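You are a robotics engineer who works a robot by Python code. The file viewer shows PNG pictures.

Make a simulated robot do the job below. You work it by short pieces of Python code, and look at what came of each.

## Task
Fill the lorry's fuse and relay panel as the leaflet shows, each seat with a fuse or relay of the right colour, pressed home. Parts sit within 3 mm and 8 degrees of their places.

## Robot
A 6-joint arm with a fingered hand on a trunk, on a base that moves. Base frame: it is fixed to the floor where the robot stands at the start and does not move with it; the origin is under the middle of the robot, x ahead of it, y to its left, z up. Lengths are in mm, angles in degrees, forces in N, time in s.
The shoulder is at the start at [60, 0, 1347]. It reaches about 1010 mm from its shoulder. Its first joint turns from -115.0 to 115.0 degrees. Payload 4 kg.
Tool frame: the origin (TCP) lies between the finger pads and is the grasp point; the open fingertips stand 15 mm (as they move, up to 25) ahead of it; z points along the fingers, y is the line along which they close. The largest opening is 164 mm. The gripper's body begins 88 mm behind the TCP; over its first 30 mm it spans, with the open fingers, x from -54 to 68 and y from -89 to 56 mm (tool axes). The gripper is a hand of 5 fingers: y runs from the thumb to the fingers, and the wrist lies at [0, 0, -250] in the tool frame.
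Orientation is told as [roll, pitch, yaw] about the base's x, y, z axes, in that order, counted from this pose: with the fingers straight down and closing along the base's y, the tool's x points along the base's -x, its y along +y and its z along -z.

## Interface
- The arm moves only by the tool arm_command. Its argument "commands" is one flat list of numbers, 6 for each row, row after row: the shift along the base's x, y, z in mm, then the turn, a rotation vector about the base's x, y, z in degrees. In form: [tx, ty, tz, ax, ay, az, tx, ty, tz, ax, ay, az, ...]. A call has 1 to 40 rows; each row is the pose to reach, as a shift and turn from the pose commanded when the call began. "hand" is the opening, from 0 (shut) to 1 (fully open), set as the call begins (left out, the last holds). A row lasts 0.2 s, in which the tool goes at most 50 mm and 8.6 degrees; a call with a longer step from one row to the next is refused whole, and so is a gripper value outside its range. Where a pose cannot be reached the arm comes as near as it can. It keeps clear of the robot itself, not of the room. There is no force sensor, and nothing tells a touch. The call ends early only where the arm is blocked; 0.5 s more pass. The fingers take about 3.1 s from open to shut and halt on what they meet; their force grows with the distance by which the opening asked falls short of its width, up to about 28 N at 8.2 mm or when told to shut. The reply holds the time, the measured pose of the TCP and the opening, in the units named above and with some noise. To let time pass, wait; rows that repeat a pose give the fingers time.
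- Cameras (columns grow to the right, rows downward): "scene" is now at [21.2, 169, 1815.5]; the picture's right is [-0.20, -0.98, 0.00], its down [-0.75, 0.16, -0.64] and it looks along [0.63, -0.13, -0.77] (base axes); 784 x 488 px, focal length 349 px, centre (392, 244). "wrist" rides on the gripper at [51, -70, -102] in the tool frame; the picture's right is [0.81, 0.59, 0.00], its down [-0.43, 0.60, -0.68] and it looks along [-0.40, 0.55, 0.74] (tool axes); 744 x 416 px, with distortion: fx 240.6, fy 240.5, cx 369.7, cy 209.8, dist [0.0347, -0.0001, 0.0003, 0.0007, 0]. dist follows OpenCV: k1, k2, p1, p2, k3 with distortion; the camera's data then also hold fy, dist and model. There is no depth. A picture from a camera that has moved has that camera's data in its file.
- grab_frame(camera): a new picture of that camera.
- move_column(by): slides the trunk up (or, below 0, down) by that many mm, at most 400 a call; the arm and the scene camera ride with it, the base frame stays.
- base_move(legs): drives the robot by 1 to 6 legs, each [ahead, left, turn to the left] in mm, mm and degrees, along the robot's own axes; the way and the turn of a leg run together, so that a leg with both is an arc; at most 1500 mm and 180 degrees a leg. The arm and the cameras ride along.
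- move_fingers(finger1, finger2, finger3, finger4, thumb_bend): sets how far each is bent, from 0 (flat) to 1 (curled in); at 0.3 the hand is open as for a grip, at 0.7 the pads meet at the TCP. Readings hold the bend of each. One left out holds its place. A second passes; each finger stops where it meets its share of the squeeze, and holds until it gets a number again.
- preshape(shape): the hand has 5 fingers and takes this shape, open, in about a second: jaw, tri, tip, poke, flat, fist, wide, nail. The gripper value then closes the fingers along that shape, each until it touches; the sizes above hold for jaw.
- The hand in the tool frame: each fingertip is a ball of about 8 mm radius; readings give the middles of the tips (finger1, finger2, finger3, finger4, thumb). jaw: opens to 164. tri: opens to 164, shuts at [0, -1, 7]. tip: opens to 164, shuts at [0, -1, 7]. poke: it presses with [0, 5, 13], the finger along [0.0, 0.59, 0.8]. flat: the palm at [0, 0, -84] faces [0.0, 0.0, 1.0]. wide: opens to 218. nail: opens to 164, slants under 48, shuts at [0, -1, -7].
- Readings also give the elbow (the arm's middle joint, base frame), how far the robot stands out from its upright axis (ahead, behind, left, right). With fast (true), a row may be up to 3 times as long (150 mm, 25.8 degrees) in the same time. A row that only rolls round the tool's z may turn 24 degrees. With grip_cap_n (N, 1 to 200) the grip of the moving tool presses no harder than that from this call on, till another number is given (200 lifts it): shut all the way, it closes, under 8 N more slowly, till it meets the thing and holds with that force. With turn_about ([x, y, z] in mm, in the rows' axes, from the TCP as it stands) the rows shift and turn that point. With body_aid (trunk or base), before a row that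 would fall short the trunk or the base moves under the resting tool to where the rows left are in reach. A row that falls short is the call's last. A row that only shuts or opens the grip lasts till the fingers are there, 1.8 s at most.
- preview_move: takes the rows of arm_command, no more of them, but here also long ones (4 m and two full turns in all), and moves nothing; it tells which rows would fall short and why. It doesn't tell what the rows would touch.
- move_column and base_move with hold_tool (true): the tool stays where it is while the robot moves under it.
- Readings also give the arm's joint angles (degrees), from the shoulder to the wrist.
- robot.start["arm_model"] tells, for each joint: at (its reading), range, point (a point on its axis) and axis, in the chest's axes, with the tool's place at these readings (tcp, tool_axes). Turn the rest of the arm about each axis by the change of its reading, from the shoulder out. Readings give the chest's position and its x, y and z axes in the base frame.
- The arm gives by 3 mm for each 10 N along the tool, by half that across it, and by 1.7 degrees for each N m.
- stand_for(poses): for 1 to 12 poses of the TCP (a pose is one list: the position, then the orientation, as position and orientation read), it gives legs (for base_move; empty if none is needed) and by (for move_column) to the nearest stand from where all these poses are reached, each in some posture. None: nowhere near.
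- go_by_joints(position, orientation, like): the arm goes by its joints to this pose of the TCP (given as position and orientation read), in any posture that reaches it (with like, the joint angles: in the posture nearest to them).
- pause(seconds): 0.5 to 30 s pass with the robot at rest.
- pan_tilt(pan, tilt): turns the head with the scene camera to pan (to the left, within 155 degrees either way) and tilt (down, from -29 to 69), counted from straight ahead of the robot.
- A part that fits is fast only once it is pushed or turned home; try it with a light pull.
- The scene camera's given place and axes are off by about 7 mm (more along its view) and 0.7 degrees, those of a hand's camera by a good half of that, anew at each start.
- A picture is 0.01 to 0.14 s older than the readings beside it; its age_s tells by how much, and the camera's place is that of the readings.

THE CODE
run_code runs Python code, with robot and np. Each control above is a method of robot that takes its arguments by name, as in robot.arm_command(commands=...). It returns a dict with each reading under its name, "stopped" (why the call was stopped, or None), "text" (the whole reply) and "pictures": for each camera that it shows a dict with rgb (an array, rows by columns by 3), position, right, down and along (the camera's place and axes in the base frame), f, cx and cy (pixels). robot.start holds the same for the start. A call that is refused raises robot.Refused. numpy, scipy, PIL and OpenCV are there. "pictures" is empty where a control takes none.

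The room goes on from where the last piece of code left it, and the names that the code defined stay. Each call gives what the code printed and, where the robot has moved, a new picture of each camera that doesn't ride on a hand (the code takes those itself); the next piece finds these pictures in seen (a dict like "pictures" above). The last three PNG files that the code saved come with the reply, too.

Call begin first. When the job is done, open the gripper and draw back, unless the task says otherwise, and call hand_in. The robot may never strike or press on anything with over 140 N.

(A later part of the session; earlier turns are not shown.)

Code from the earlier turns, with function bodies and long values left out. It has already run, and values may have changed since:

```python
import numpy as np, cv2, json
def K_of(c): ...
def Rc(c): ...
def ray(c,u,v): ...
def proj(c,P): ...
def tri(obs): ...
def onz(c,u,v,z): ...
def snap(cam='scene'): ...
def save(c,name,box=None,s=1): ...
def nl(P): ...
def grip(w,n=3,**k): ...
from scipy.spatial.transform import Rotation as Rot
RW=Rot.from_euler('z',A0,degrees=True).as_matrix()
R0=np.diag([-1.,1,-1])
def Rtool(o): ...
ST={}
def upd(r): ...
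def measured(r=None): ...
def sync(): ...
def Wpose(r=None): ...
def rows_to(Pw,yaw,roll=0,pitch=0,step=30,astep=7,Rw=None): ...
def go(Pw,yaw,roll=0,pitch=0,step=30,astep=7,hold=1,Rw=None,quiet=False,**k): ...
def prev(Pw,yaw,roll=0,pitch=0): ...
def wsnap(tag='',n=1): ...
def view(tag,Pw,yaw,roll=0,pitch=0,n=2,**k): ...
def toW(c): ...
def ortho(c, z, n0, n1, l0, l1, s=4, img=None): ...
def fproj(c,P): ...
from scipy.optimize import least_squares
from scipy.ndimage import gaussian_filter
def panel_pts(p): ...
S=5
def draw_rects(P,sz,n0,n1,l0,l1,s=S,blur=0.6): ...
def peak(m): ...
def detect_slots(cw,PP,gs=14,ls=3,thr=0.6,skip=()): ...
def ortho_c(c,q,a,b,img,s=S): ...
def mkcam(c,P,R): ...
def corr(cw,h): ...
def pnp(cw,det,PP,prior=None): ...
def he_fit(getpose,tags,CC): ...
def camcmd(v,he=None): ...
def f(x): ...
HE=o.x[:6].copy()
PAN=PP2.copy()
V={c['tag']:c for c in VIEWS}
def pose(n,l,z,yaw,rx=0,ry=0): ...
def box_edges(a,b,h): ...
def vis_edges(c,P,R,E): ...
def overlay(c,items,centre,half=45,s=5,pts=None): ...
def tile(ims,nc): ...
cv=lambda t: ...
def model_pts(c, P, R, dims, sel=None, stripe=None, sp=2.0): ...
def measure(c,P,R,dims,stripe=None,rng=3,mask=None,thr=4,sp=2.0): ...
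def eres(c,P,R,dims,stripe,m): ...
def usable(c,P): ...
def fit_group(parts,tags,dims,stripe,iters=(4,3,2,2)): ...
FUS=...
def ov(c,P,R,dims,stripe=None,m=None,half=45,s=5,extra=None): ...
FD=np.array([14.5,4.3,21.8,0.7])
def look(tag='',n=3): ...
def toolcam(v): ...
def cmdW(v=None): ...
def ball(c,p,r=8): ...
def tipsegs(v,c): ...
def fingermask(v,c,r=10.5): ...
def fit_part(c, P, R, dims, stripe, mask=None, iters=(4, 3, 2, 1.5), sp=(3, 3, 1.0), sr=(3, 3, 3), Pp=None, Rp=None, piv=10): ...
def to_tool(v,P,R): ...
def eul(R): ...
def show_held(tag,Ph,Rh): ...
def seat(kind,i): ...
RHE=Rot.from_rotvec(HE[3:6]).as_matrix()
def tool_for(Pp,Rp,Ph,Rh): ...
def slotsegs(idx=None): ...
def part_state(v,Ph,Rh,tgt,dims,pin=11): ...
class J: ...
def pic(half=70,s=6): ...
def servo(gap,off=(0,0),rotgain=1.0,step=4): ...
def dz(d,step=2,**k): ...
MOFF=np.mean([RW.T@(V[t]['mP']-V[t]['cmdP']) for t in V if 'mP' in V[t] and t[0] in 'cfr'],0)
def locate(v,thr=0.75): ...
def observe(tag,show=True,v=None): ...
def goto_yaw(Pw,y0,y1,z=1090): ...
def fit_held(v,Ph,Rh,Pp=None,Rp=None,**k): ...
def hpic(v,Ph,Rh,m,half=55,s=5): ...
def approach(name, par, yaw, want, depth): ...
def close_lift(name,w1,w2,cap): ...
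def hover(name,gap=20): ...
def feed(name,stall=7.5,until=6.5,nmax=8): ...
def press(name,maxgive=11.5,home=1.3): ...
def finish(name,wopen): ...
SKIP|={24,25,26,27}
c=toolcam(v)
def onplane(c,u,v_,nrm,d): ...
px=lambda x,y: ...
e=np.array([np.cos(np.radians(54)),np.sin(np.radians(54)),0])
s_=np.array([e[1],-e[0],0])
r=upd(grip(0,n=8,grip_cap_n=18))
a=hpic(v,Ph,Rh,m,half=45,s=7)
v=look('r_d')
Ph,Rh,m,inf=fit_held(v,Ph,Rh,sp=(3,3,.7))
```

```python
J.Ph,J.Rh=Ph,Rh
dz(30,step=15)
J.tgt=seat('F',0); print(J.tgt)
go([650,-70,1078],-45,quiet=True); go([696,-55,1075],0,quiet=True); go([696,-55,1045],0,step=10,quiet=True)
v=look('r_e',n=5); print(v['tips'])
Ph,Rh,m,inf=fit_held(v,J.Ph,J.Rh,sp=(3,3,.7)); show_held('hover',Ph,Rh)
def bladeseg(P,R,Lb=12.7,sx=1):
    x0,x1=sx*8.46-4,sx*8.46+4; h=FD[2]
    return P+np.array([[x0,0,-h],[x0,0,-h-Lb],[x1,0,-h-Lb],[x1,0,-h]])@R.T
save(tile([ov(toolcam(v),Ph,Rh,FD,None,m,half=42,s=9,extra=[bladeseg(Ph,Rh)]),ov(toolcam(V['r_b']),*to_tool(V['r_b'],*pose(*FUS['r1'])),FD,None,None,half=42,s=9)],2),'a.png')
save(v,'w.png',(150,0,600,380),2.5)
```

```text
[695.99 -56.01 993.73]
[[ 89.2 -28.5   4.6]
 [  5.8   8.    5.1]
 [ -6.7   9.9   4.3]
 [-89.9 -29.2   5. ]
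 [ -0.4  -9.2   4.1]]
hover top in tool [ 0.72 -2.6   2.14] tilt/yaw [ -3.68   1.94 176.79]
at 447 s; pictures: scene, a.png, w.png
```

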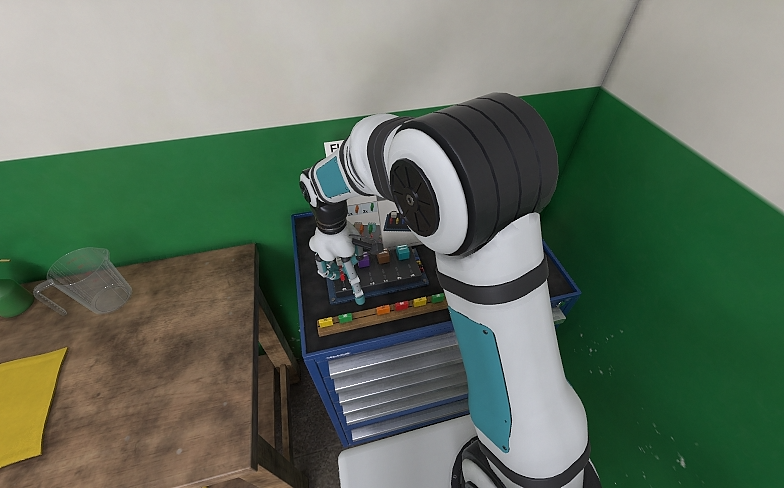

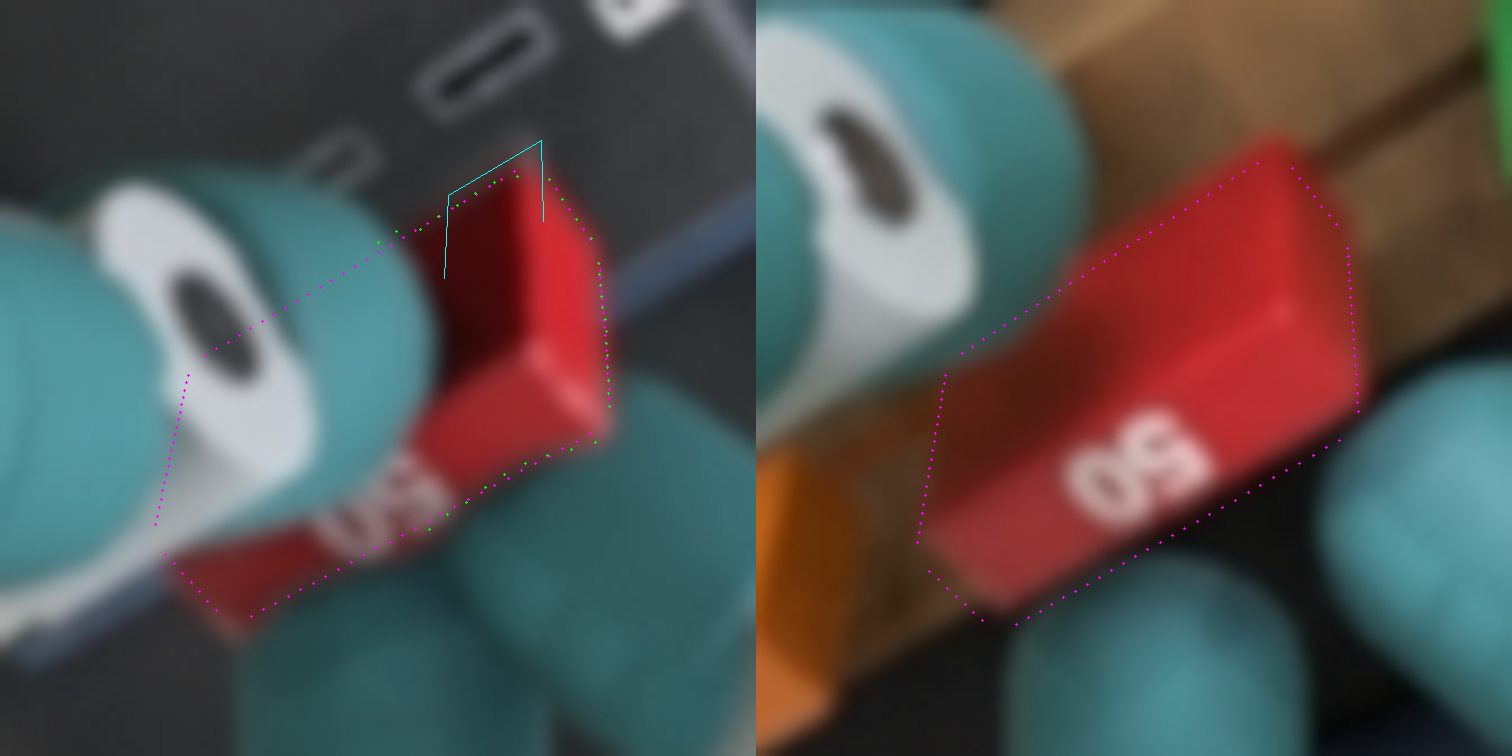

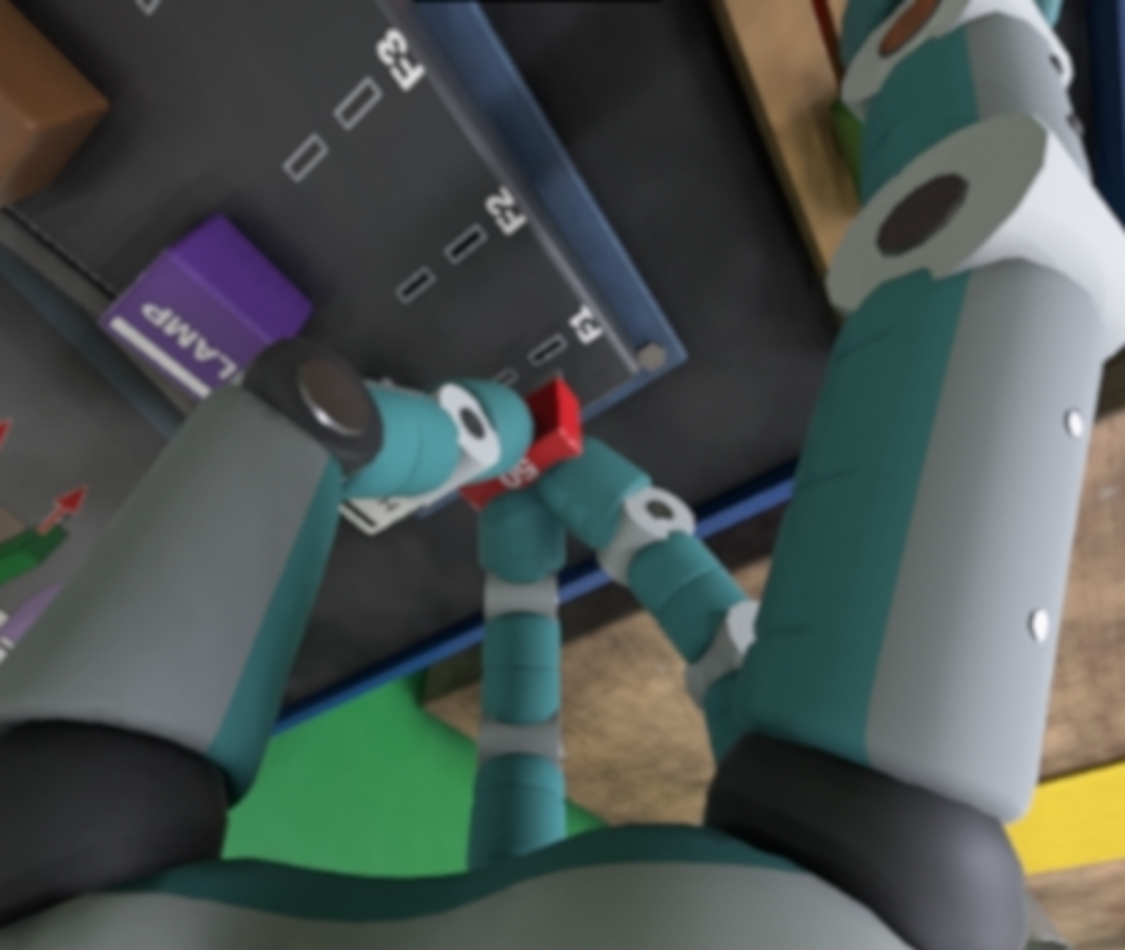

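```python
FSEL=[(9,t) for t in np.linspace(.55,.95,8)]+[(8,t) for t in np.linspace(.15,.85,6)]+[(10,t) for t in np.linspace(.12,.92,11)]+[(0,t) for t in np.linspace(.2,.8,6)]+[(1,t) for t in(.03,.06,.09)]
FINT=[(7,t) for t in np.linspace(.76,.94,6)]+[(11,t) for t in np.linspace(.12,.9,10)]
def fuse_pts(c,P,R,sel):
    X,T,M,_=model_pts(c,P,R,FD,sel,None); a,b,h,r=FD; E=box_edges(a-r,b-r,h-2*r)
    for k,(i,t) in enumerate(sel):
        if i in(7,11):
            e=E[i]; X[k]=P+R@(e[0]+(e[1]-e[0])*t+r*(e[2]+e[3])/np.sqrt(2)-[0,0,r]); M[k]=R@np.array([0,1,-1.] if i==7 else [-1,1,0.])
    return X,T,M
def fuse_measure(c,P,R,col,rng,mask,sel):
    X,T,M=fuse_pts(c,P,R,sel); w=np.array(col,float); w=w-w.mean(); w/=np.linalg.norm(w)
    img=c['rgb'].astype(np.float32)@w.astype(np.float32)
    uv=fproj(c,X); t=fproj(c,X+.3*T)-uv; t/=np.linalg.norm(t,axis=1)[:,None]; nn=np.stack([-t[:,1],t[:,0]],1)
    nn*=np.sign(((fproj(c,X+.3*M)-uv)*nn).sum(1))[:,None]
    ss=np.arange(-rng-1,rng+1.01,.25); out=[]
    for k in range(len(sel)):
        u=uv[k]
        if mask is not None and mask[int(round(u[1])),int(round(u[0]))]: continue
        q=(u+ss[:,None]*nn[k])[None]+np.array([-1,0,1])[:,None,None]*t[k]*.8
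        pr=gaussian_filter(cv2.remap(img,q[...,0].astype(np.float32),q[...,1].astype(np.float32),cv2.INTER_CUBIC).mean(0),2,mode='nearest')
        g=-np.gradient(pr)*4; inner=sel[k][0] in(7,11)
        pk=[j for j in range(4,len(g)-4) if g[j]>=g[j-1] and g[j]>g[j+1] and g[j]>(5 if inner else 2.5)]
        if not pk: continue
        j=max(pk,key=lambda j:g[j]*np.exp(-.5*(ss[j]/(rng*.8))**2)); d=ss[j]+.25*(g[j-1]-g[j+1])/(2*(g[j-1]-2*g[j]+g[j+1]))
        out.append((sel[k],u+d*nn[k],nn[k],min(1,g[j]/10)*(.7 if inner else 1)))
    return out
def top_tex(c,P,R,hx,hy,s=5):
    xs=np.arange(-hx,hx+.01,1/s); ys=np.arange(-hy,hy+.01,1/s); G=np.stack([*np.meshgrid(xs,ys),np.zeros((len(ys),len(xs)))],-1)
    uv=fproj(c,P+G.reshape(-1,3)@R.T).reshape(len(ys),len(xs),2).astype(np.float32)
    return cv2.remap(c['rgb'].astype(np.float32),uv[...,0],uv[...,1],cv2.INTER_CUBIC)
def text_pt(c,P,R):
    if J.tex is None: return None
    o=top_tex(c,P,R,6.4+2,2.4+2); 
    y,x,vv=peak(cv2.matchTemplate(np.ascontiguousarray(o@J.texw),np.ascontiguousarray(J.tex@J.texw),cv2.TM_CCOEFF_NORMED))
    J.texscore=vv
    return fproj(c,P+R@[x/5-2,y/5-2,0])[0] if vv>.5 else None
def fit_fuse(v,P,R,Pp=None,Rp=None,sp=(3,3,.6),sr=(6,6,3),iters=(3.5,2.5,2,1.5),open_=False):
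    c=toolcam(v); mask=fingermask(v,1,r=9.5); Pp=P if Pp is None else Pp; Rp=R if Rp is None else Rp; piv=4
    sel=FSEL+FINT+([(1,t) for t in np.linspace(.15,.95,12)]+[(9,t) for t in np.linspace(.2,.5,4)] if open_ else [])
    def un(x):
        Rn=Rot.from_rotvec(x[3:],degrees=True).as_matrix()@Rp; return Pp-Rp@[0,0,piv]+x[:3]+Rn@[0,0,piv],Rn
    x=np.r_[(P-R@[0,0,piv])-(Pp-Rp@[0,0,piv]),Rot.from_matrix(R@Rp.T).as_rotvec(degrees=True)]
    for rng in iters:
        m=fuse_measure(c,*un(x),J.col,rng,mask,sel); tp=None if open_ else text_pt(c,*un(x))
        ms=[q[0] for q in m]; U=np.array([q[1] for q in m]); Nn=np.array([q[2] for q in m]); Wt=np.array([q[3] for q in m])
        er=lambda y:((fproj(c,fuse_pts(c,*un(y),ms)[0])-U)*Nn).sum(1)*Wt
        def f(y):
            e=er(y)/.5
            if tp is not None: e=np.r_[e,np.repeat((fproj(c,un(y)[0])[0]-tp)/.4,4)]
            e=np.sign(e)*np.sqrt(2*(np.sqrt(1+e*e)-1))
            return np.r_[e*.7,y[:3]/sp,y[3:]/sr]
        o=least_squares(f,x); x=o.x
    cov=np.linalg.inv(o.jac.T@o.jac)
    return (*un(x),m,dict(x=x,sd=np.sqrt(np.diag(cov)),rms=np.sqrt(np.mean(er(x)**2)),n=len(m),text=None if tp is None else (round(float(J.texscore),2),fproj(c,un(x)[0])[0]-tp)))
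def learn_fuse(v,Ph,Rh):
    c=toolcam(v); t=top_tex(c,Ph,Rh,12,2.4); J.col=np.median(np.r_[t[:,:15].reshape(-1,3),t[:,-15:].reshape(-1,3)],0); J.tex=None
    Ph,Rh,m,inf=fit_fuse(v,Ph,Rh,sp=(2,2,.3),sr=(.4,.4,1),open_=True)
    J.tex=top_tex(c,Ph,Rh,6.4,2.4); X=J.tex.reshape(-1,3); X=X-X.mean(0); J.texw=np.linalg.svd(X,full_matrices=False)[2][0].astype(np.float32)
    return Ph,Rh,m,inf
vb=V['r_b']; P0,R0_=to_tool(vb,*pose(*FUS['r1'])); P0[:2]=[.2,-1.7]
Pb,Rb,mb,inf=learn_fuse(vb,P0,R0_); show_held('pre',Pb,Rb); print(inf,J.col)
ims=[hpic(vb,Pb,Rb,mb,42,7)]
for t in('r_c','r_d','r_e'):
    Ph,Rh,m,inf=fit_fuse(V[t],Pb,Rb); show_held(t,Ph,Rh); print(inf, 'tip',Ph-Rh@[0,0,34])
    ims.append(ov(toolcam(V[t]),Ph,Rh,FD,None,m,half=42,s=7,extra=[bladeseg(Ph,Rh)]))
save(tile(ims,2),'a.png')
```

```text
pre top in tool [ 0.21 -1.64  1.69] tilt/yaw [   0.05    0.17 -179.92]
{'x': array([-0.  ,  0.06,  0.19,  0.05, -0.17, -0.08]), 'sd': array([0.16, 0.2 , 0.28, 0.36, 0.38, 0.61]), 'rms': np.float64(0.3752274330240405), 'n': 47, 'text': None} [160.64  50.73  51.08]
r_c top in tool [-0.07 -1.72  1.79] tilt/yaw [  0.42   1.16 177.69]
{'x': array([-0.34, -0.1 ,  0.1 ,  0.39, -0.98,  2.39]), 'sd': array([0.27, 0.35, 0.54, 1.02, 0.85, 1.33]), 'rms': np.float64(0.4242123837640084), 'n': 33, 'text': (0.9, array([-0.16, -0.24]))} tip [-0.74 -1.99 35.78]
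r_d top in tool [-0.01 -1.61  1.76] tilt/yaw [  0.32  -1.22 177.99]
{'x': array([-0.12,  0.02,  0.08,  0.25,  1.39,  2.09]), 'sd': array([0.26, 0.35, 0.54, 1.  , 0.85, 1.23]), 'rms': np.float64(0.2555620288997758), 'n': 28, 'text': (0.88, array([-0.16, -0.03]))} tip [ 0.72 -1.77 35.76]
r_e top in tool [-0.11 -1.44  1.6 ] tilt/yaw [   0.35   -0.94 -179.58]
{'x': array([-0.24,  0.18, -0.09,  0.3 ,  1.11, -0.35]), 'sd': array([0.26, 0.34, 0.53, 0.83, 0.84, 0.96]), 'rms': np.float64(0.49933658485545057), 'n': 42, 'text': (0.96, array([-0.08, -0.53]))} tip [ 0.45 -1.66 35.59]
at 447 s; pictures: a.png
```

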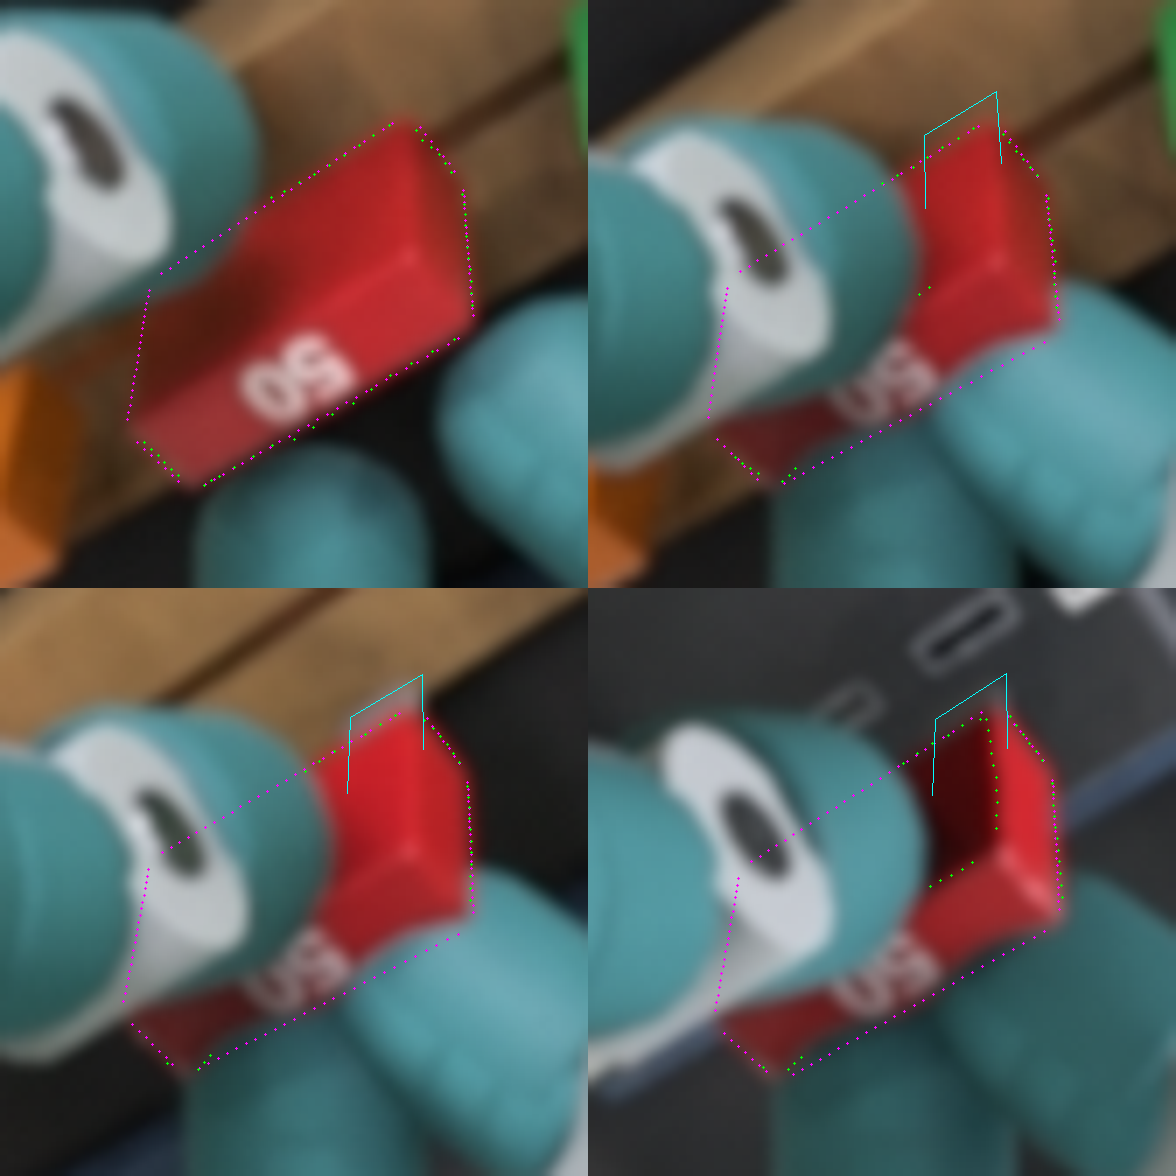

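```python
def observe(tag,show=True,v=None):
    v=look(tag) if v is None else v; info=locate(v)[3]
    Ph,Rh,m,inf=fit_fuse(v,J.Ph,J.Rh,Pp=J.Pp,Rp=J.Rp,sp=(3,3,J.sz))
    J.Ph,J.Rh,J.v,J.m,J.info=Ph,Rh,v,m,info; s=part_state(v,Ph,Rh,J.tgt,J.dims,12); s['rot']=eul(v['aR']@Rh@J.Rt.T); J.s=s
    if show: print(tag,'cmdz %.1f'%cmdW(v)[0][2],'give',info['d'][:3],'(%.1f)'%info['dm'][2],'n',info['n'],'| inhand',Ph,eul(R0@Rh@J.Rt),'rms %.2f'%inf['rms'],'txt',inf['text'] and inf['text'][0],'| tip',s['tip'][:2],'gap %.2f'%s['bottom'][2],'rot',s['rot'],'w',v['width'])
    return v
def pic(half=70,s=6): 
    v=J.v; P,R=v['aP']+v['aR']@J.Ph,v['aR']@J.Rh
    return ov(v['ac'],P,R,J.dims,J.stripe,J.m,half=half,s=s,extra=slotsegs(set(range(28))-SKIP)+[bladeseg(P,R)])
J.Rt=Rot.from_euler('z',180,degrees=True).as_matrix(); J.sz=.6
J.Ph,J.Rh,J.Pp,J.Rp=Ph,Rh,Ph.copy(),Rh.copy()
observe('r_e',v=V['r_e'])
servo(18,rotgain=.7); observe('r1_'); a=pic(50,7)
servo(14.5,rotgain=.4); observe('r2_')
save(tile([a,pic(50,7)],2),'a.png')
```

```text
r_e cmdz 1045.0 give [-0.58  0.23 -0.44] (-0.5) n 5 | inhand [-0.1  -1.45  1.54] [-0.4   0.99  0.48] rms 0.50 txt 0.96 | tip [-1.06 -0.5 ] gap 27.49 rot [-0.47  1.    0.49] w 14.6
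r1_ cmdz 1035.5 give [-0.57  0.11  0.  ] (-0.5) n 4 | inhand [-0.05 -1.5   1.49] [-0.32  0.96  0.56] rms 0.50 txt 0.96 | tip [-0.02 -0.15] gap 18.50 rot [-0.11  0.26  0.54] w 14.6
r2_ cmdz 1031.5 give [-0.02 -0.05 -0.05] (-0.0) n 4 | inhand [-0.05 -1.49  1.46] [-0.38  1.02  0.59] rms 0.50 txt 0.95 | tip [ 0.54 -0.14] gap 14.47 rot [-0.07  0.16  0.13] w 14.6
at 450 s; pictures: scene, a.png
```

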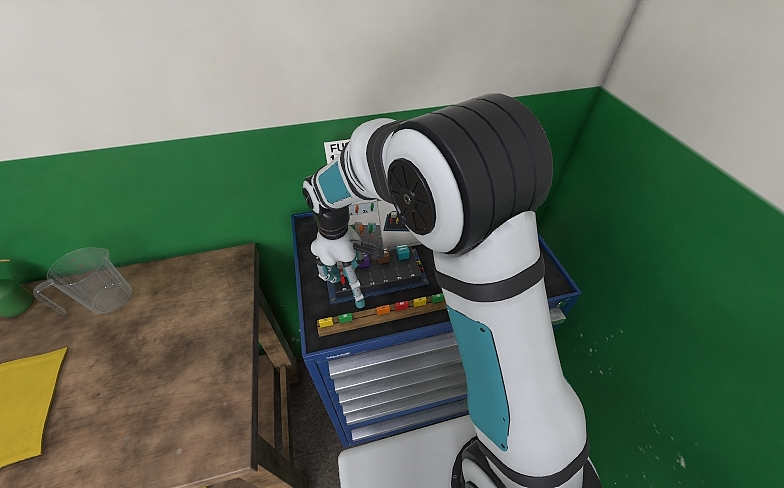

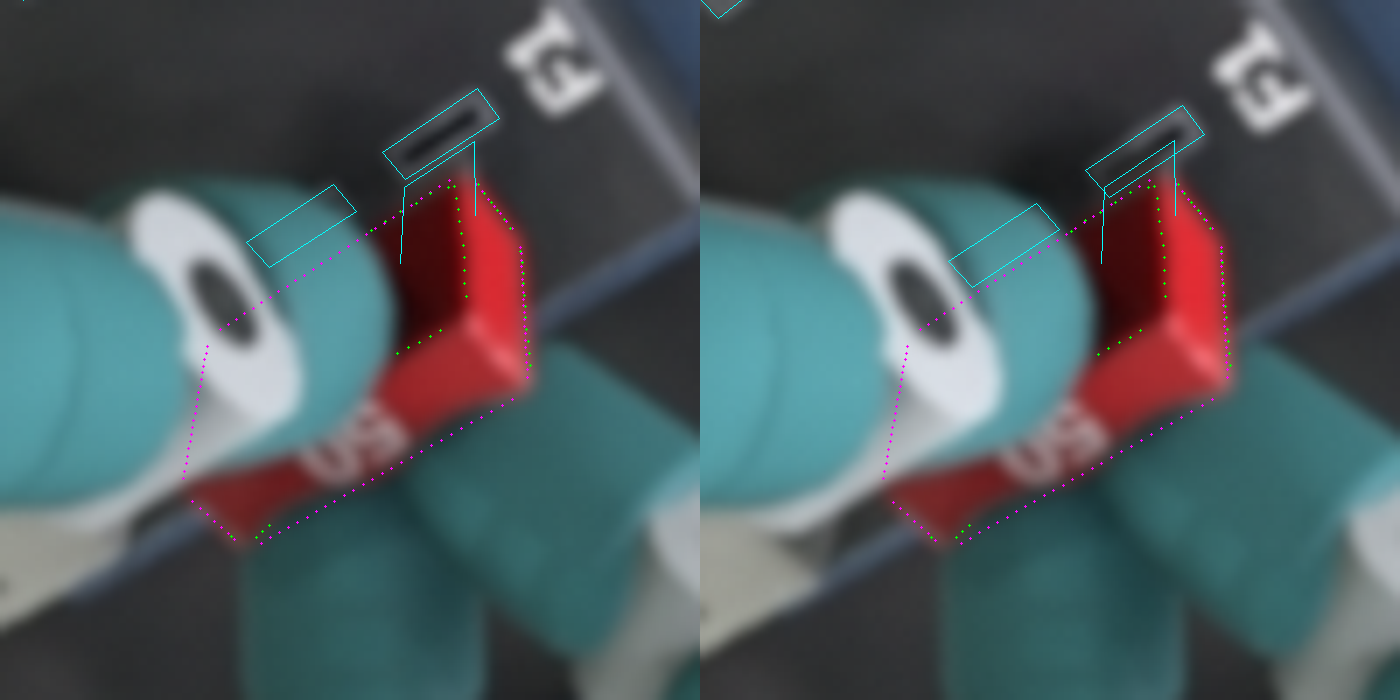

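```python
sk=SKIP; SKIP=set(); LAB=[]
for i,t in enumerate(('c1','c1','c1','c2','c2','c2')):
    c=locate(V[t])[2]; q=seat('F',i)+[-22,0,0]; LAB.append((q,ortho_c(c,q,4.6,7,c['rgb'].astype(np.float32).mean(2))))
SKIP=sk
def locate(v,thr=0.75):
    Pt0,Rt0=cmdW(v); P,_=panel_pts(PAN); P=np.r_[P,[q for q,_ in LAB]]; g=v['rgb'].astype(np.float32).mean(2)
    def mk(h):
        Rn=Rot.from_rotvec(h[3:],degrees=True).as_matrix()@Rt0
        return Pt0+h[:3],Rn,mkcam(v,Pt0+h[:3]+Rn@HE[:3],Rn@RHE)
    dm=RW.T@v['mP']-MOFF-Pt0; h0=np.zeros(6); sig=np.array([.7,.7,.7])
    if dm[2]>1.5: h0[2]=dm[2]; h0[:2]=.3*dm[:2]; sig=np.array([1.,1.,1.])
    h=h0.copy(); e=np.zeros(1)
    for ls in (2.6,1.4):
        c=mk(h)[2]; det=detect_slots(c,PAN,gs=0,ls=ls,thr=thr,skip=SKIP)
        for i,(q,tp) in enumerate(LAB):
            uv=fproj(c,q)[0]
            if not(14<uv[0]<730 and 14<uv[1]<400): continue
            y,x,vv=peak(cv2.matchTemplate(ortho_c(c,q,4.6+ls,7+ls,g),tp,cv2.TM_CCOEFF_NORMED))
            if vv>.8: det.append((28+i,fproj(c,q+[ls-y/S,ls-x/S,0])[0],vv))
        for k in range(2):
            if not det: break
            idx=[d[0] for d in det]; uv=np.array([d[1] for d in det])
            def f(h):
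                e=(fproj(mk(h)[2],P[idx])-uv).ravel()/.15; e=np.sign(e)*np.sqrt(2*(np.sqrt(1+e*e)-1))
                return np.r_[e,(h-h0)[:3]/sig,h[3:]/.25]
            h=least_squares(f,h).x
            e=np.linalg.norm(fproj(mk(h)[2],P[idx])-uv,axis=1); det=[d for d,ee in zip(det,e) if ee<.6]
    Pt,Rt,c=mk(h); v['aP'],v['aR'],v['ac']=Pt,Rt,c
    return Pt,Rt,c,dict(n=len(det),rms=round(float(np.sqrt(np.mean(e**2))),2),d=h,dm=dm,idx=[d[0] for d in det])
observe('r2_',v=V['r2_']); print(J.info)
servo(13.2,off=(.1,0),rotgain=0); observe('r3_')
J.sz=1.2
for k in range(4):
    dz(-1.5); observe('r_f%d'%k)
    if J.info['d'][2]>2.5 or np.abs(J.s['rot']).max()>4: break
save(pic(50,7),'a.png')
```

```text
r2_ cmdz 1031.5 give [ 0.08  0.01 -0.25] (-0.0) n 7 | inhand [-0.05 -1.49  1.46] [-0.38  1.02  0.61] rms 0.50 txt 0.95 | tip [ 0.65 -0.13] gap 14.27 rot [-0.13  0.14  0.1 ] w 14.6
{'n': 7, 'rms': 0.08, 'd': array([ 0.08,  0.01, -0.25, -0.12, -0.07,  0.05]), 'dm': array([ 0.37, -0.48, -0.01]), 'idx': [2, 3, 4, 5, 28, 29, 30]}
r3_ cmdz 1030.5 give [ 0.33  0.5  -0.3 ] (-0.4) n 7 | inhand [-0.02 -1.53  1.46] [-0.33  0.91  0.51] rms 0.51 txt 0.95 | tip [0.35 0.49] gap 13.16 rot [-0.05  0.08  0.01] w 14.6
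r_f0 cmdz 1029.0 give [-0.   -0.12  0.09] (0.5) n 7 | inhand [ 0.06 -1.62  1.22] [-0.32  0.93  0.61] rms 0.50 txt 0.96 | tip [-0.1  -0.25] gap 12.28 rot [-0.1   0.13  0.09] w 14.6
r_f1 cmdz 1027.5 give [-0.19  0.19  0.43] (0.2) n 7 | inhand [ 0.13 -1.86  1.53] [0.15 0.85 1.38] rms 0.50 txt 0.96 | tip [-0.3   0.09] gap 10.82 rot [0.36 0.03 0.87] w 13.4
r_f2 cmdz 1026.0 give [0.34 0.25 1.01] (1.2) n 7 | inhand [ 0.16 -1.86  1.32] [0.01 1.97 1.17] rms 0.52 txt 0.97 | tip [-0.47  0.05] gap 10.11 rot [0.2  1.16 0.66] w 13.4
r_f3 cmdz 1024.5 give [0.13 0.58 0.88] (0.1) n 7 | inhand [ 0.07 -1.71  1.29] [-0.63  1.79  1.15] rms 0.52 txt 0.97 | tip [-0.47  0.15] gap 8.52 rot [-0.44  0.97  0.65] w 13.5
at 456 s; pictures: scene, a.png
```

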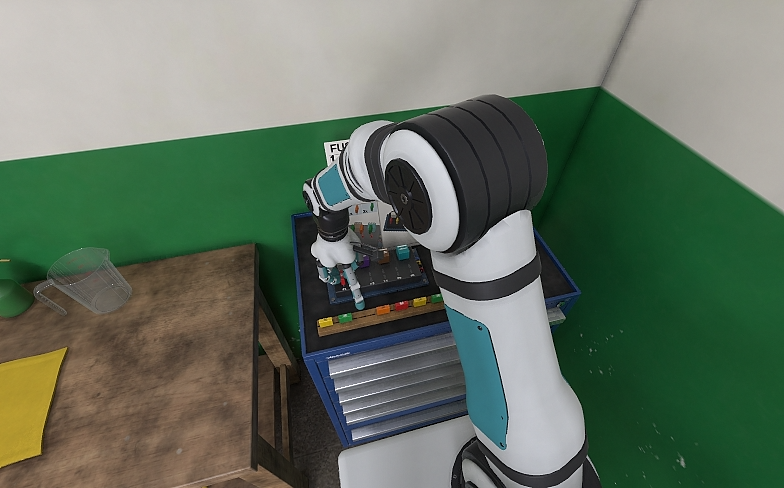

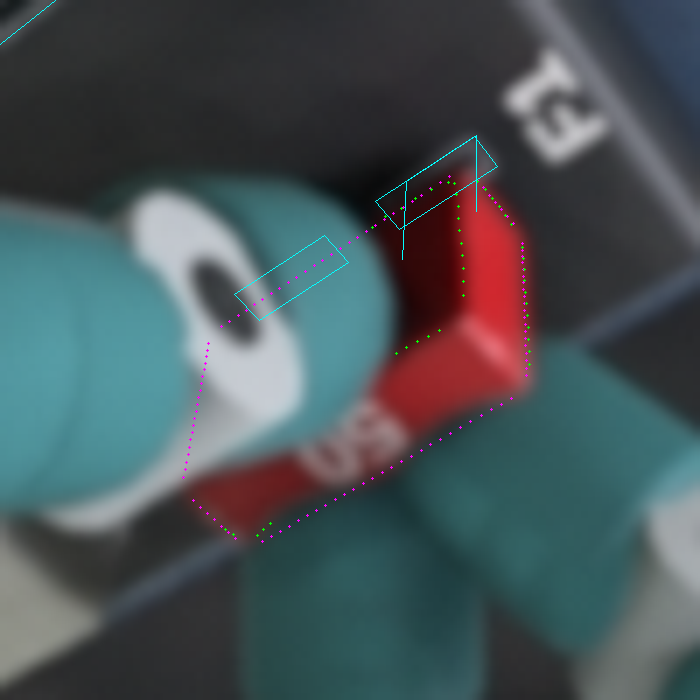

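```python
def fpress(name,maxgive=10.5,home=1.3,step=1.5,nmax=14):
    n=0
    for k in range(nmax):
        dz(-step); observe('%s_p%d'%(name,k)); g=J.s['bottom'][2]; give=J.info['d'][2]
        if g<home: n+=1
        if n>=2 and give>5.5: return True
        if give>maxgive or np.abs(J.s['rot']).max()>5 or J.Pp[2]-J.Ph[2]>4: print('limit'); return False
J.sz=2
ok=fpress('r'); print(ok,J.v['tips'])
save(pic(50,7),'a.png')
```

```text
r_p0 cmdz 1023.0 give [0.16 0.13 0.74] (0.4) n 7 | inhand [ 0.2  -1.93  1.07] [0.52 1.72 1.29] rms 0.55 txt 0.97 | tip [-0.56  0.17] gap 7.09 rot [0.72 0.92 0.78] w 13.5
r_p1 cmdz 1021.5 give [0.11 0.42 1.73] (1.5) n 7 | inhand [ 0.09 -1.77  1.15] [0.11 1.81 1.33] rms 0.54 txt 0.97 | tip [-0.52  0.33] gap 6.50 rot [0.25 0.99 0.82] w 13.5
r_p2 cmdz 1020.0 give [0.41 0.66 2.48] (1.8) n 7 | inhand [-0.01 -1.66  1.17] [-0.25  2.42  1.16] rms 0.55 txt 0.97 | tip [-0.47  0.51] gap 5.73 rot [-0.05  1.58  0.67] w 13.5
r_p3 cmdz 1018.5 give [0.48 0.57 3.22] (2.6) n 7 | inhand [ 0.02 -1.72  0.87] [-0.11  2.62  1.05] rms 0.54 txt 0.97 | tip [-0.53  0.45] gap 5.27 rot [0.08 1.75 0.54] w 13.7
r_p4 cmdz 1017.0 give [0.46 0.78 4.01] (5.0) n 7 | inhand [-0.09 -1.64  0.7 ] [-0.57  2.7   1.25] rms 0.54 txt 0.97 | tip [-0.47  0.46] gap 4.74 rot [-0.37  1.8   0.79] w 14.0
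r_p5 cmdz 1015.5 give [0.48 0.65 5.18] (6.1) n 7 | inhand [-0.09 -1.59  0.56] [-0.38  2.78  0.92] rms 0.52 txt 0.97 | tip [-0.47  0.5 ] gap 4.54 rot [-0.17  1.84  0.45] w 14.7
r_p6 cmdz 1014.0 give [0.63 0.28 6.05] (6.0) n 7 | inhand [-0.04 -1.53  0.16] [-0.11  2.98  1.22] rms 0.51 txt 0.98 | tip [-0.51  0.32] gap 4.32 rot [0.07 2.05 0.74] w 14.5
r_p7 cmdz 1012.5 give [0.85 0.32 5.11] (5.8) n 7 | inhand [-0.29 -1.34  0.11] [-0.45  4.08  1.11] rms 0.54 txt 0.97 | tip [-0.7   0.37] gap 1.95 rot [-0.24  3.17  0.63] w 16.1
r_p8 cmdz 1011.0 give [0.52 0.69 4.67] (5.1) n 7 | inhand [-0.16 -1.39  0.03] [-1.48  3.57  0.92] rms 0.51 txt 0.97 | tip [-0.83  0.09] gap 0.09 rot [-1.26  2.62  0.43] w 16.2
r_p9 cmdz 1009.5 give [0.38 0.38 6.05] (6.5) n 7 | inhand [-0.02 -1.58 -0.04] [-0.09  2.87  1.29] rms 0.50 txt 0.98 | tip [-0.7   0.39] gap 0.02 rot [0.11 1.9  0.78] w 15.6
True [[ 89.2 -28.5   4.6]
 [  5.6   8.9   3.7]
 [ -6.7   8.    4.4]
 [-89.9 -29.2   5. ]
 [ -1.   -9.6   4.3]]
at 467 s; pictures: scene, a.png
```

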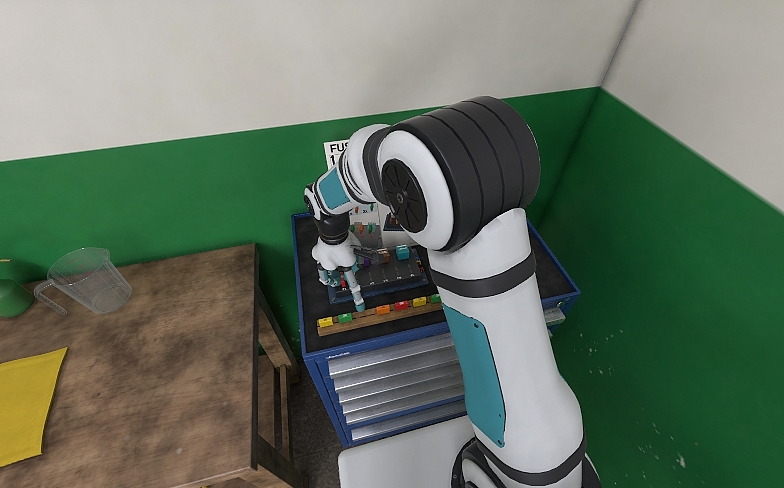

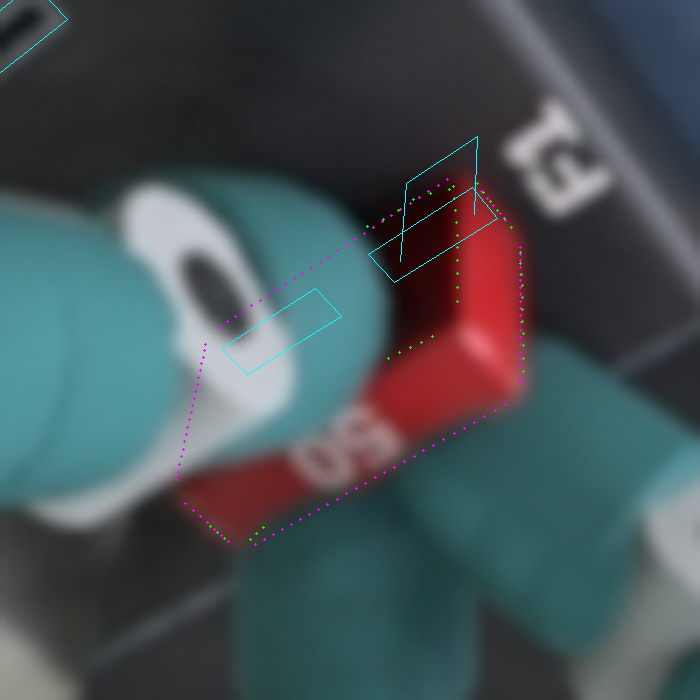

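```python
dz(-1.5); observe('r_p10')
dz(J.info['d'][2]+1.0); observe('r_u'); print(ST['r']['bend'])
r=upd(robot.move_fingers(finger1=0.0,finger4=0.0)); print(r['fingertips'],r['bend'],r['width'],r['shape'])
observe('r_u2')
dz(J.info['d'][2]+2.0); observe('r_pull'); print(J.v['tips'])
dz(-1.8)
upd(grip(19,n=5)); observe('r_rel'); print(J.v['tips'])
save(pic(50,7),'a.png')
```

```text
r_p10 cmdz 1008.0 give [0.26 0.19 7.03] (6.6) n 7 | inhand [-0.02 -1.52 -0.25] [0.35 2.53 1.34] rms 0.48 txt 0.98 | tip [-0.62  0.53] gap -0.30 rot [0.55 1.56 0.82] w 15.7
r_u cmdz 1016.0 give [0.   0.39 0.29] (0.0) n 7 | inhand [-0.08 -1.65  0.98] [0.16 2.18 1.21] rms 0.53 txt 0.97 | tip [-0.63  0.5 ] gap -0.24 rot [0.38 1.27 0.67] w 14.6
[0.27, 0.7, 0.7, 0.27, 0.67]
[[108.9, -35.5, -8.0], [6.8, 9.2, 5.0], [-7.0, 9.4, 4.9], [-106.0, -34.3, -5.9], [-1.0, -9.6, 4.3]] [0.1, 0.7, 0.7, 0.13, 0.67] 97.5 fingers
r_u2 cmdz 1016.0 give [-0.02  0.41  0.31] (0.0) n 7 | inhand [-0.01 -1.7   0.85] [-0.13  2.13  1.19] rms 0.55 txt 0.97 | tip [-0.7  0.3] gap -0.09 rot [0.08 1.22 0.66] w 100.4
r_pull cmdz 1018.3 give [-0.26  0.32 -1.36] (-1.4) n 7 | inhand [-0.13 -1.61  1.41] [-0.09  1.88  1.42] rms 0.56 txt 0.96 | tip [-0.66  0.37] gap -0.01 rot [0.2  0.98 0.9 ] w 100.4
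[[ 112.4  -36.4  -11.3]
 [   5.6    8.7    5. ]
 [  -7.5    9.1    4.1]
 [-108.2  -35.2   -7.8]
 [  -1.    -9.6    4.3]]
r_rel cmdz 1016.5 give [-0.07 -0.07 -0.37] (0.1) n 7 | inhand [ 0.2 -1.9  0.2] [1.4  1.86 1.75] rms 0.37 txt 0.99 | tip [-0.84  0.52] gap 0.40 rot [1.61 0.98 1.21] w 20.1
[[ 112.4  -36.4  -11.3]
 [   7.5   10.5    4.2]
 [  -8.3   10.1    3.9]
 [-108.5  -36.1   -7.7]
 [   0.5  -12.9    4.3]]
at 475 s; pictures: scene, a.png
```

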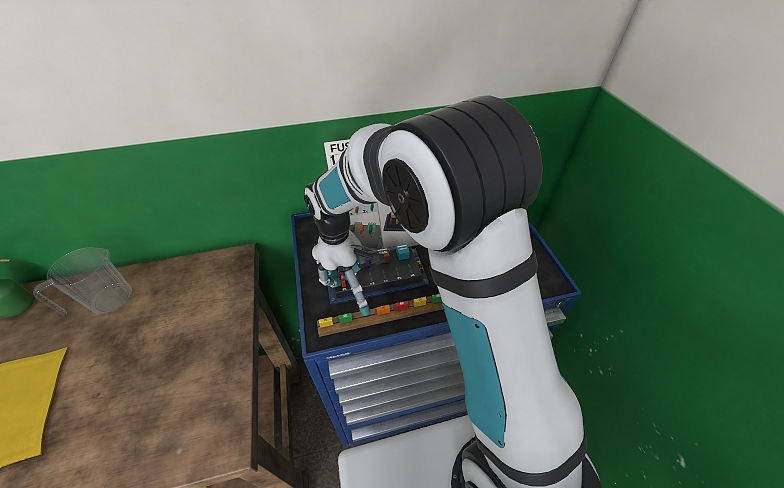

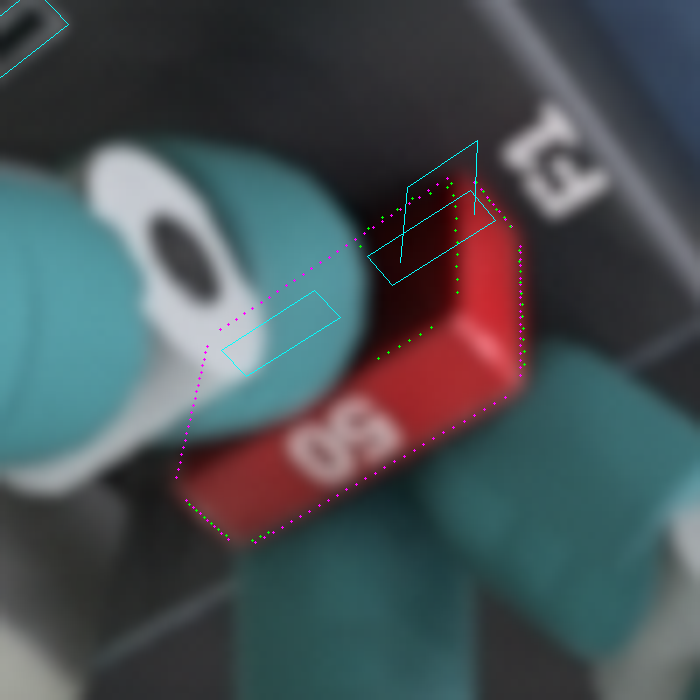

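```python
r=upd(grip(24,n=5)); print(r['width'],r['fingertips'],r['shape'],r['bend'])
observe('r_rel2'); a=pic(50,7)
dz(12,step=3); dz(48,step=15); print(ST['r']['fingertips'],ST['r']['width'])
SKIP|={0,1}
save(a,'a.png')
```

```text
24.2 [[112.9, -37.0, -10.6], [11.3, 16.4, 7.3], [-11.3, 15.5, 5.5], [-113.3, -37.1, -11.2], [0.2, -19.5, 5.9]] tri [0.0, 0.64, 0.64, 0.0, 0.64]
r_rel2 cmdz 1016.5 give [-0.03 -0.06 -0.33] (0.1) n 6 | inhand [ 0.32 -1.97  0.03] [1.18 1.76 1.84] rms 0.37 txt 0.99 | tip [-0.87  0.33] gap 0.59 rot [1.38 0.88 1.29] w 23.8
[[112.9, -37.0, -10.6], [11.3, 16.4, 7.3], [-11.3, 15.5, 5.5], [-113.3, -37.1, -11.2], [0.2, -19.5, 5.9]] 23.8
at 479 s; pictures: scene, a.png
```

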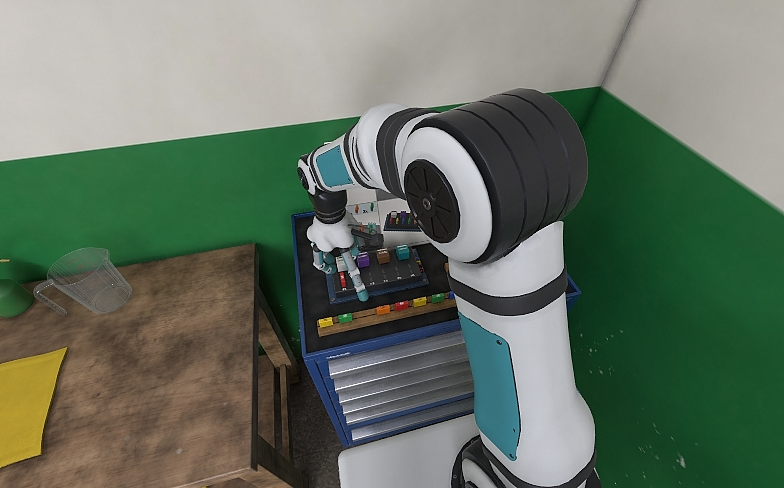

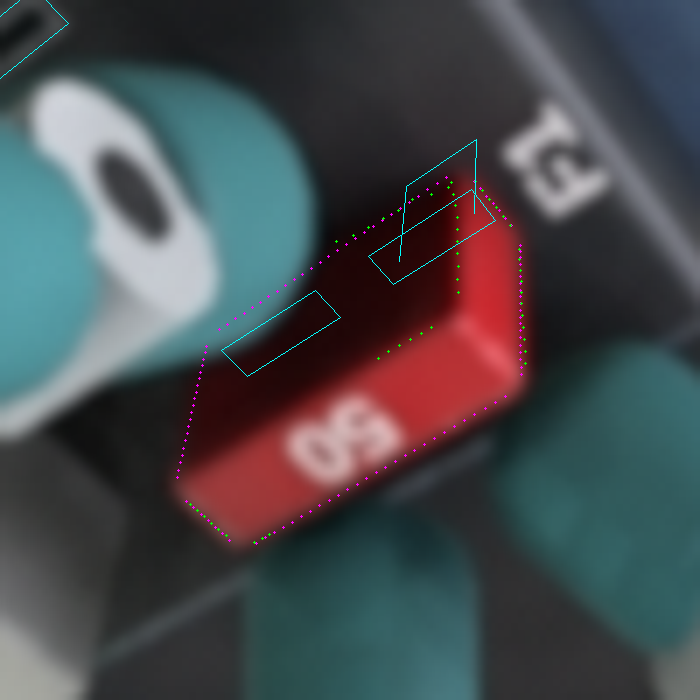

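```python
def pick_fuse(name,key):
    par=FUS[key]; P,R=pose(*par); Rt=Rtool([0,0,-90]); want=np.array([0,-1.6]); Pt=P-Rt@[want[0],want[1],0]+[0,0,1.2]
    p0=cmdW()[0]; go([(p0[0]+Pt[0])/2,(p0[1]+Pt[1])/2,1078],-45,quiet=True); go(Pt+[0,0,65],-90,quiet=True)
    r=upd(grip(25,n=3)); assert 22<r['width']<28
    go(Pt+[0,0,22],-90,step=12,quiet=True)
    v=look(name+'_a'); Ph0,Rh0=to_tool(v,P,R); Ph,Rh,m,inf=fit_held(v,Ph0,Rh0,sp=(2,2,.5),sr=(.5,.5,2)); print('above: off',Ph-Ph0,'rms %.2f'%inf['rms'])
    assert np.linalg.norm(Ph-Ph0)<2.5
    go(Pt,-90,step=6,quiet=True)
    v=look(name+'_b'); Ph0,Rh0=to_tool(v,P,R); Ph,Rh,m,inf=fit_held(v,Ph0,Rh0,sp=(2,2,.5),sr=(.5,.5,2)); show_held('down',Ph,Rh)
    d=np.r_[Ph[:2]-want,0]
    if np.linalg.norm(d)>0.6:
        go(Pt+Rt@d,-90,quiet=True); v=look(name+'_b'); Ph,Rh,m,inf=fit_held(v,Ph-d,Rh0,sp=(2,2,.5),sr=(.5,.5,2))
    Ph,Rh,m,inf=learn_fuse(v,np.r_[Ph[:2],Ph0[2]],Rh0); show_held('centred',Ph,Rh); ims=[hpic(v,Ph,Rh,m,42,6)]
    assert np.linalg.norm(Ph[:2]-want)<1.5
    grip(15,n=4); r=upd(grip(0,n=8,grip_cap_n=18)); print(r['width'],r['fingertips'])
    v=look(name+'_c'); Ph,Rh,m,inf=fit_fuse(v,Ph,Rh); show_held('gripped',Ph,Rh); ims.append(hpic(v,Ph,Rh,m,42,6))
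    r=upd(robot.move_fingers(finger1=0.0,finger4=0.0)); print(r['fingertips'])
    dz(20,step=4); dz(25,step=12)
    v=look(name+'_d'); Ph,Rh,m,inf=fit_fuse(v,Ph,Rh); show_held('lifted',Ph,Rh); print(inf)
    ims.append(ov(toolcam(v),Ph,Rh,FD,None,m,half=42,s=6,extra=[bladeseg(Ph,Rh)]))
    J.Ph,J.Rh,J.Pp,J.Rp,J.sz=Ph,Rh,Ph.copy(),Rh.copy(),.6; save(tile(ims,3),'a.png')
pick_fuse('y','y2')
```

```text
above: off [ 0.78 -0.86 -0.03] rms 0.17
down top in tool [ 1.24 -2.79  1.23] tilt/yaw [  0.09   0.16 179.8 ]
centred top in tool [-0.34 -1.35  1.29] tilt/yaw [   0.03    0.11 -179.88]
6.2 [[89.9, -28.2, 5.5], [6.4, 9.1, 7.0], [-5.1, 9.2, 5.9], [-93.3, -29.6, 3.9], [0.3, -9.5, 6.1]]
gripped top in tool [-1.37 -0.77  1.23] tilt/yaw [   0.16   -0.07 -179.46]
[[108.2, -36.7, -9.6], [5.7, 10.5, 6.9], [-6.0, 9.6, 7.2], [-105.5, -33.9, -5.7], [0.3, -9.5, 6.1]]
lifted top in tool [-1.15 -0.47  0.96] tilt/yaw [   0.24   -0.89 -178.57]
{'x': array([ 0.27,  0.29, -0.27,  0.09,  0.81, -0.88]), 'sd': array([0.25, 0.32, 0.46, 0.99, 0.85, 1.08]), 'rms': np.float64(0.33669732749014264), 'n': 40, 'text': (0.88, array([-0.25, -0.19]))}
at 496 s; pictures: scene, a.png
```

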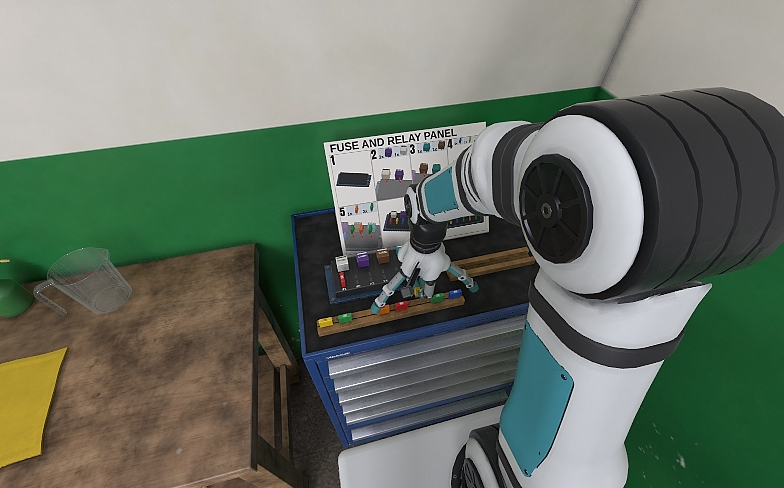

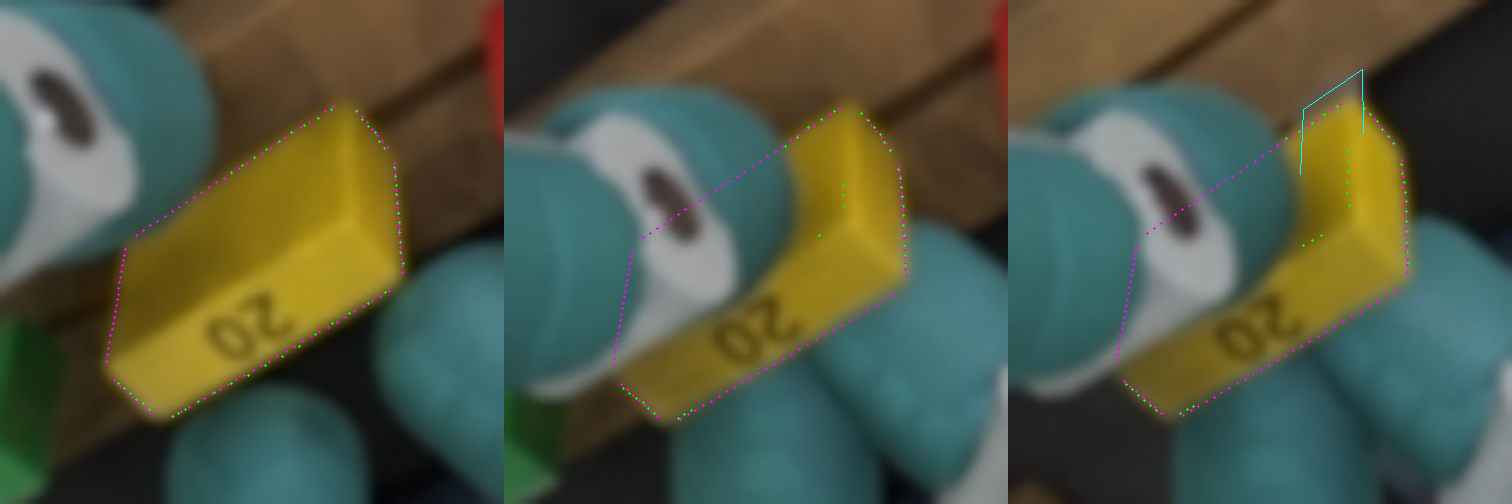

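```python
def carry_fuse(name,i):
    J.tgt=seat('F',i); dz(30,step=15); p0=cmdW()[0]
    Pd,Rd=tool_for(J.tgt+[0,0,FD[2]+27],J.Rt,J.Ph,J.Rh)
    go([(p0[0]+Pd[0])/2,(p0[1]+Pd[1])/2,1078],-45,quiet=True); go([Pd[0],Pd[1],1075],0,Rw=Rd,quiet=True); go(Pd,0,Rw=Rd,step=10,quiet=True)
    observe(name+'_h')
    servo(18,off=OFF,rotgain=.6); observe(name+'1_'); a=pic(60,6)
    servo(14.3,off=OFF,rotgain=.3); observe(name+'2_')
    save(tile([a,pic(60,6)],2),'a.png')
OFF=(-.3,.15)
carry_fuse('y',1)
```

```text
y_h cmdz 1043.5 give [-0.22 -0.05 -0.54] (0.0) n 9 | inhand [-1.19 -0.23  1.22] [-0.36  0.82  1.78] rms 0.44 txt 0.88 | tip [-0.15  0.07] gap 26.21 rot [-0.19 -0.06  0.15] w 98.2
y1_ cmdz 1035.3 give [-0.42 -0.13 -0.07] (0.3) n 8 | inhand [-1.15 -0.26  1.05] [-0.64  0.84  1.87] rms 0.43 txt 0.87 | tip [-0.53 -0.18] gap 18.63 rot [-0.45 -0.02  0.25] w 98.2
y2_ cmdz 1030.9 give [-0.16  0.08  0.35] (1.6) n 8 | inhand [-1.13 -0.28  1.  ] [-0.54  0.76  1.87] rms 0.42 txt 0.87 | tip [0.03 0.36] gap 14.78 rot [-0.27 -0.16  0.25] w 98.2
at 505 s; pictures: scene, a.png
```

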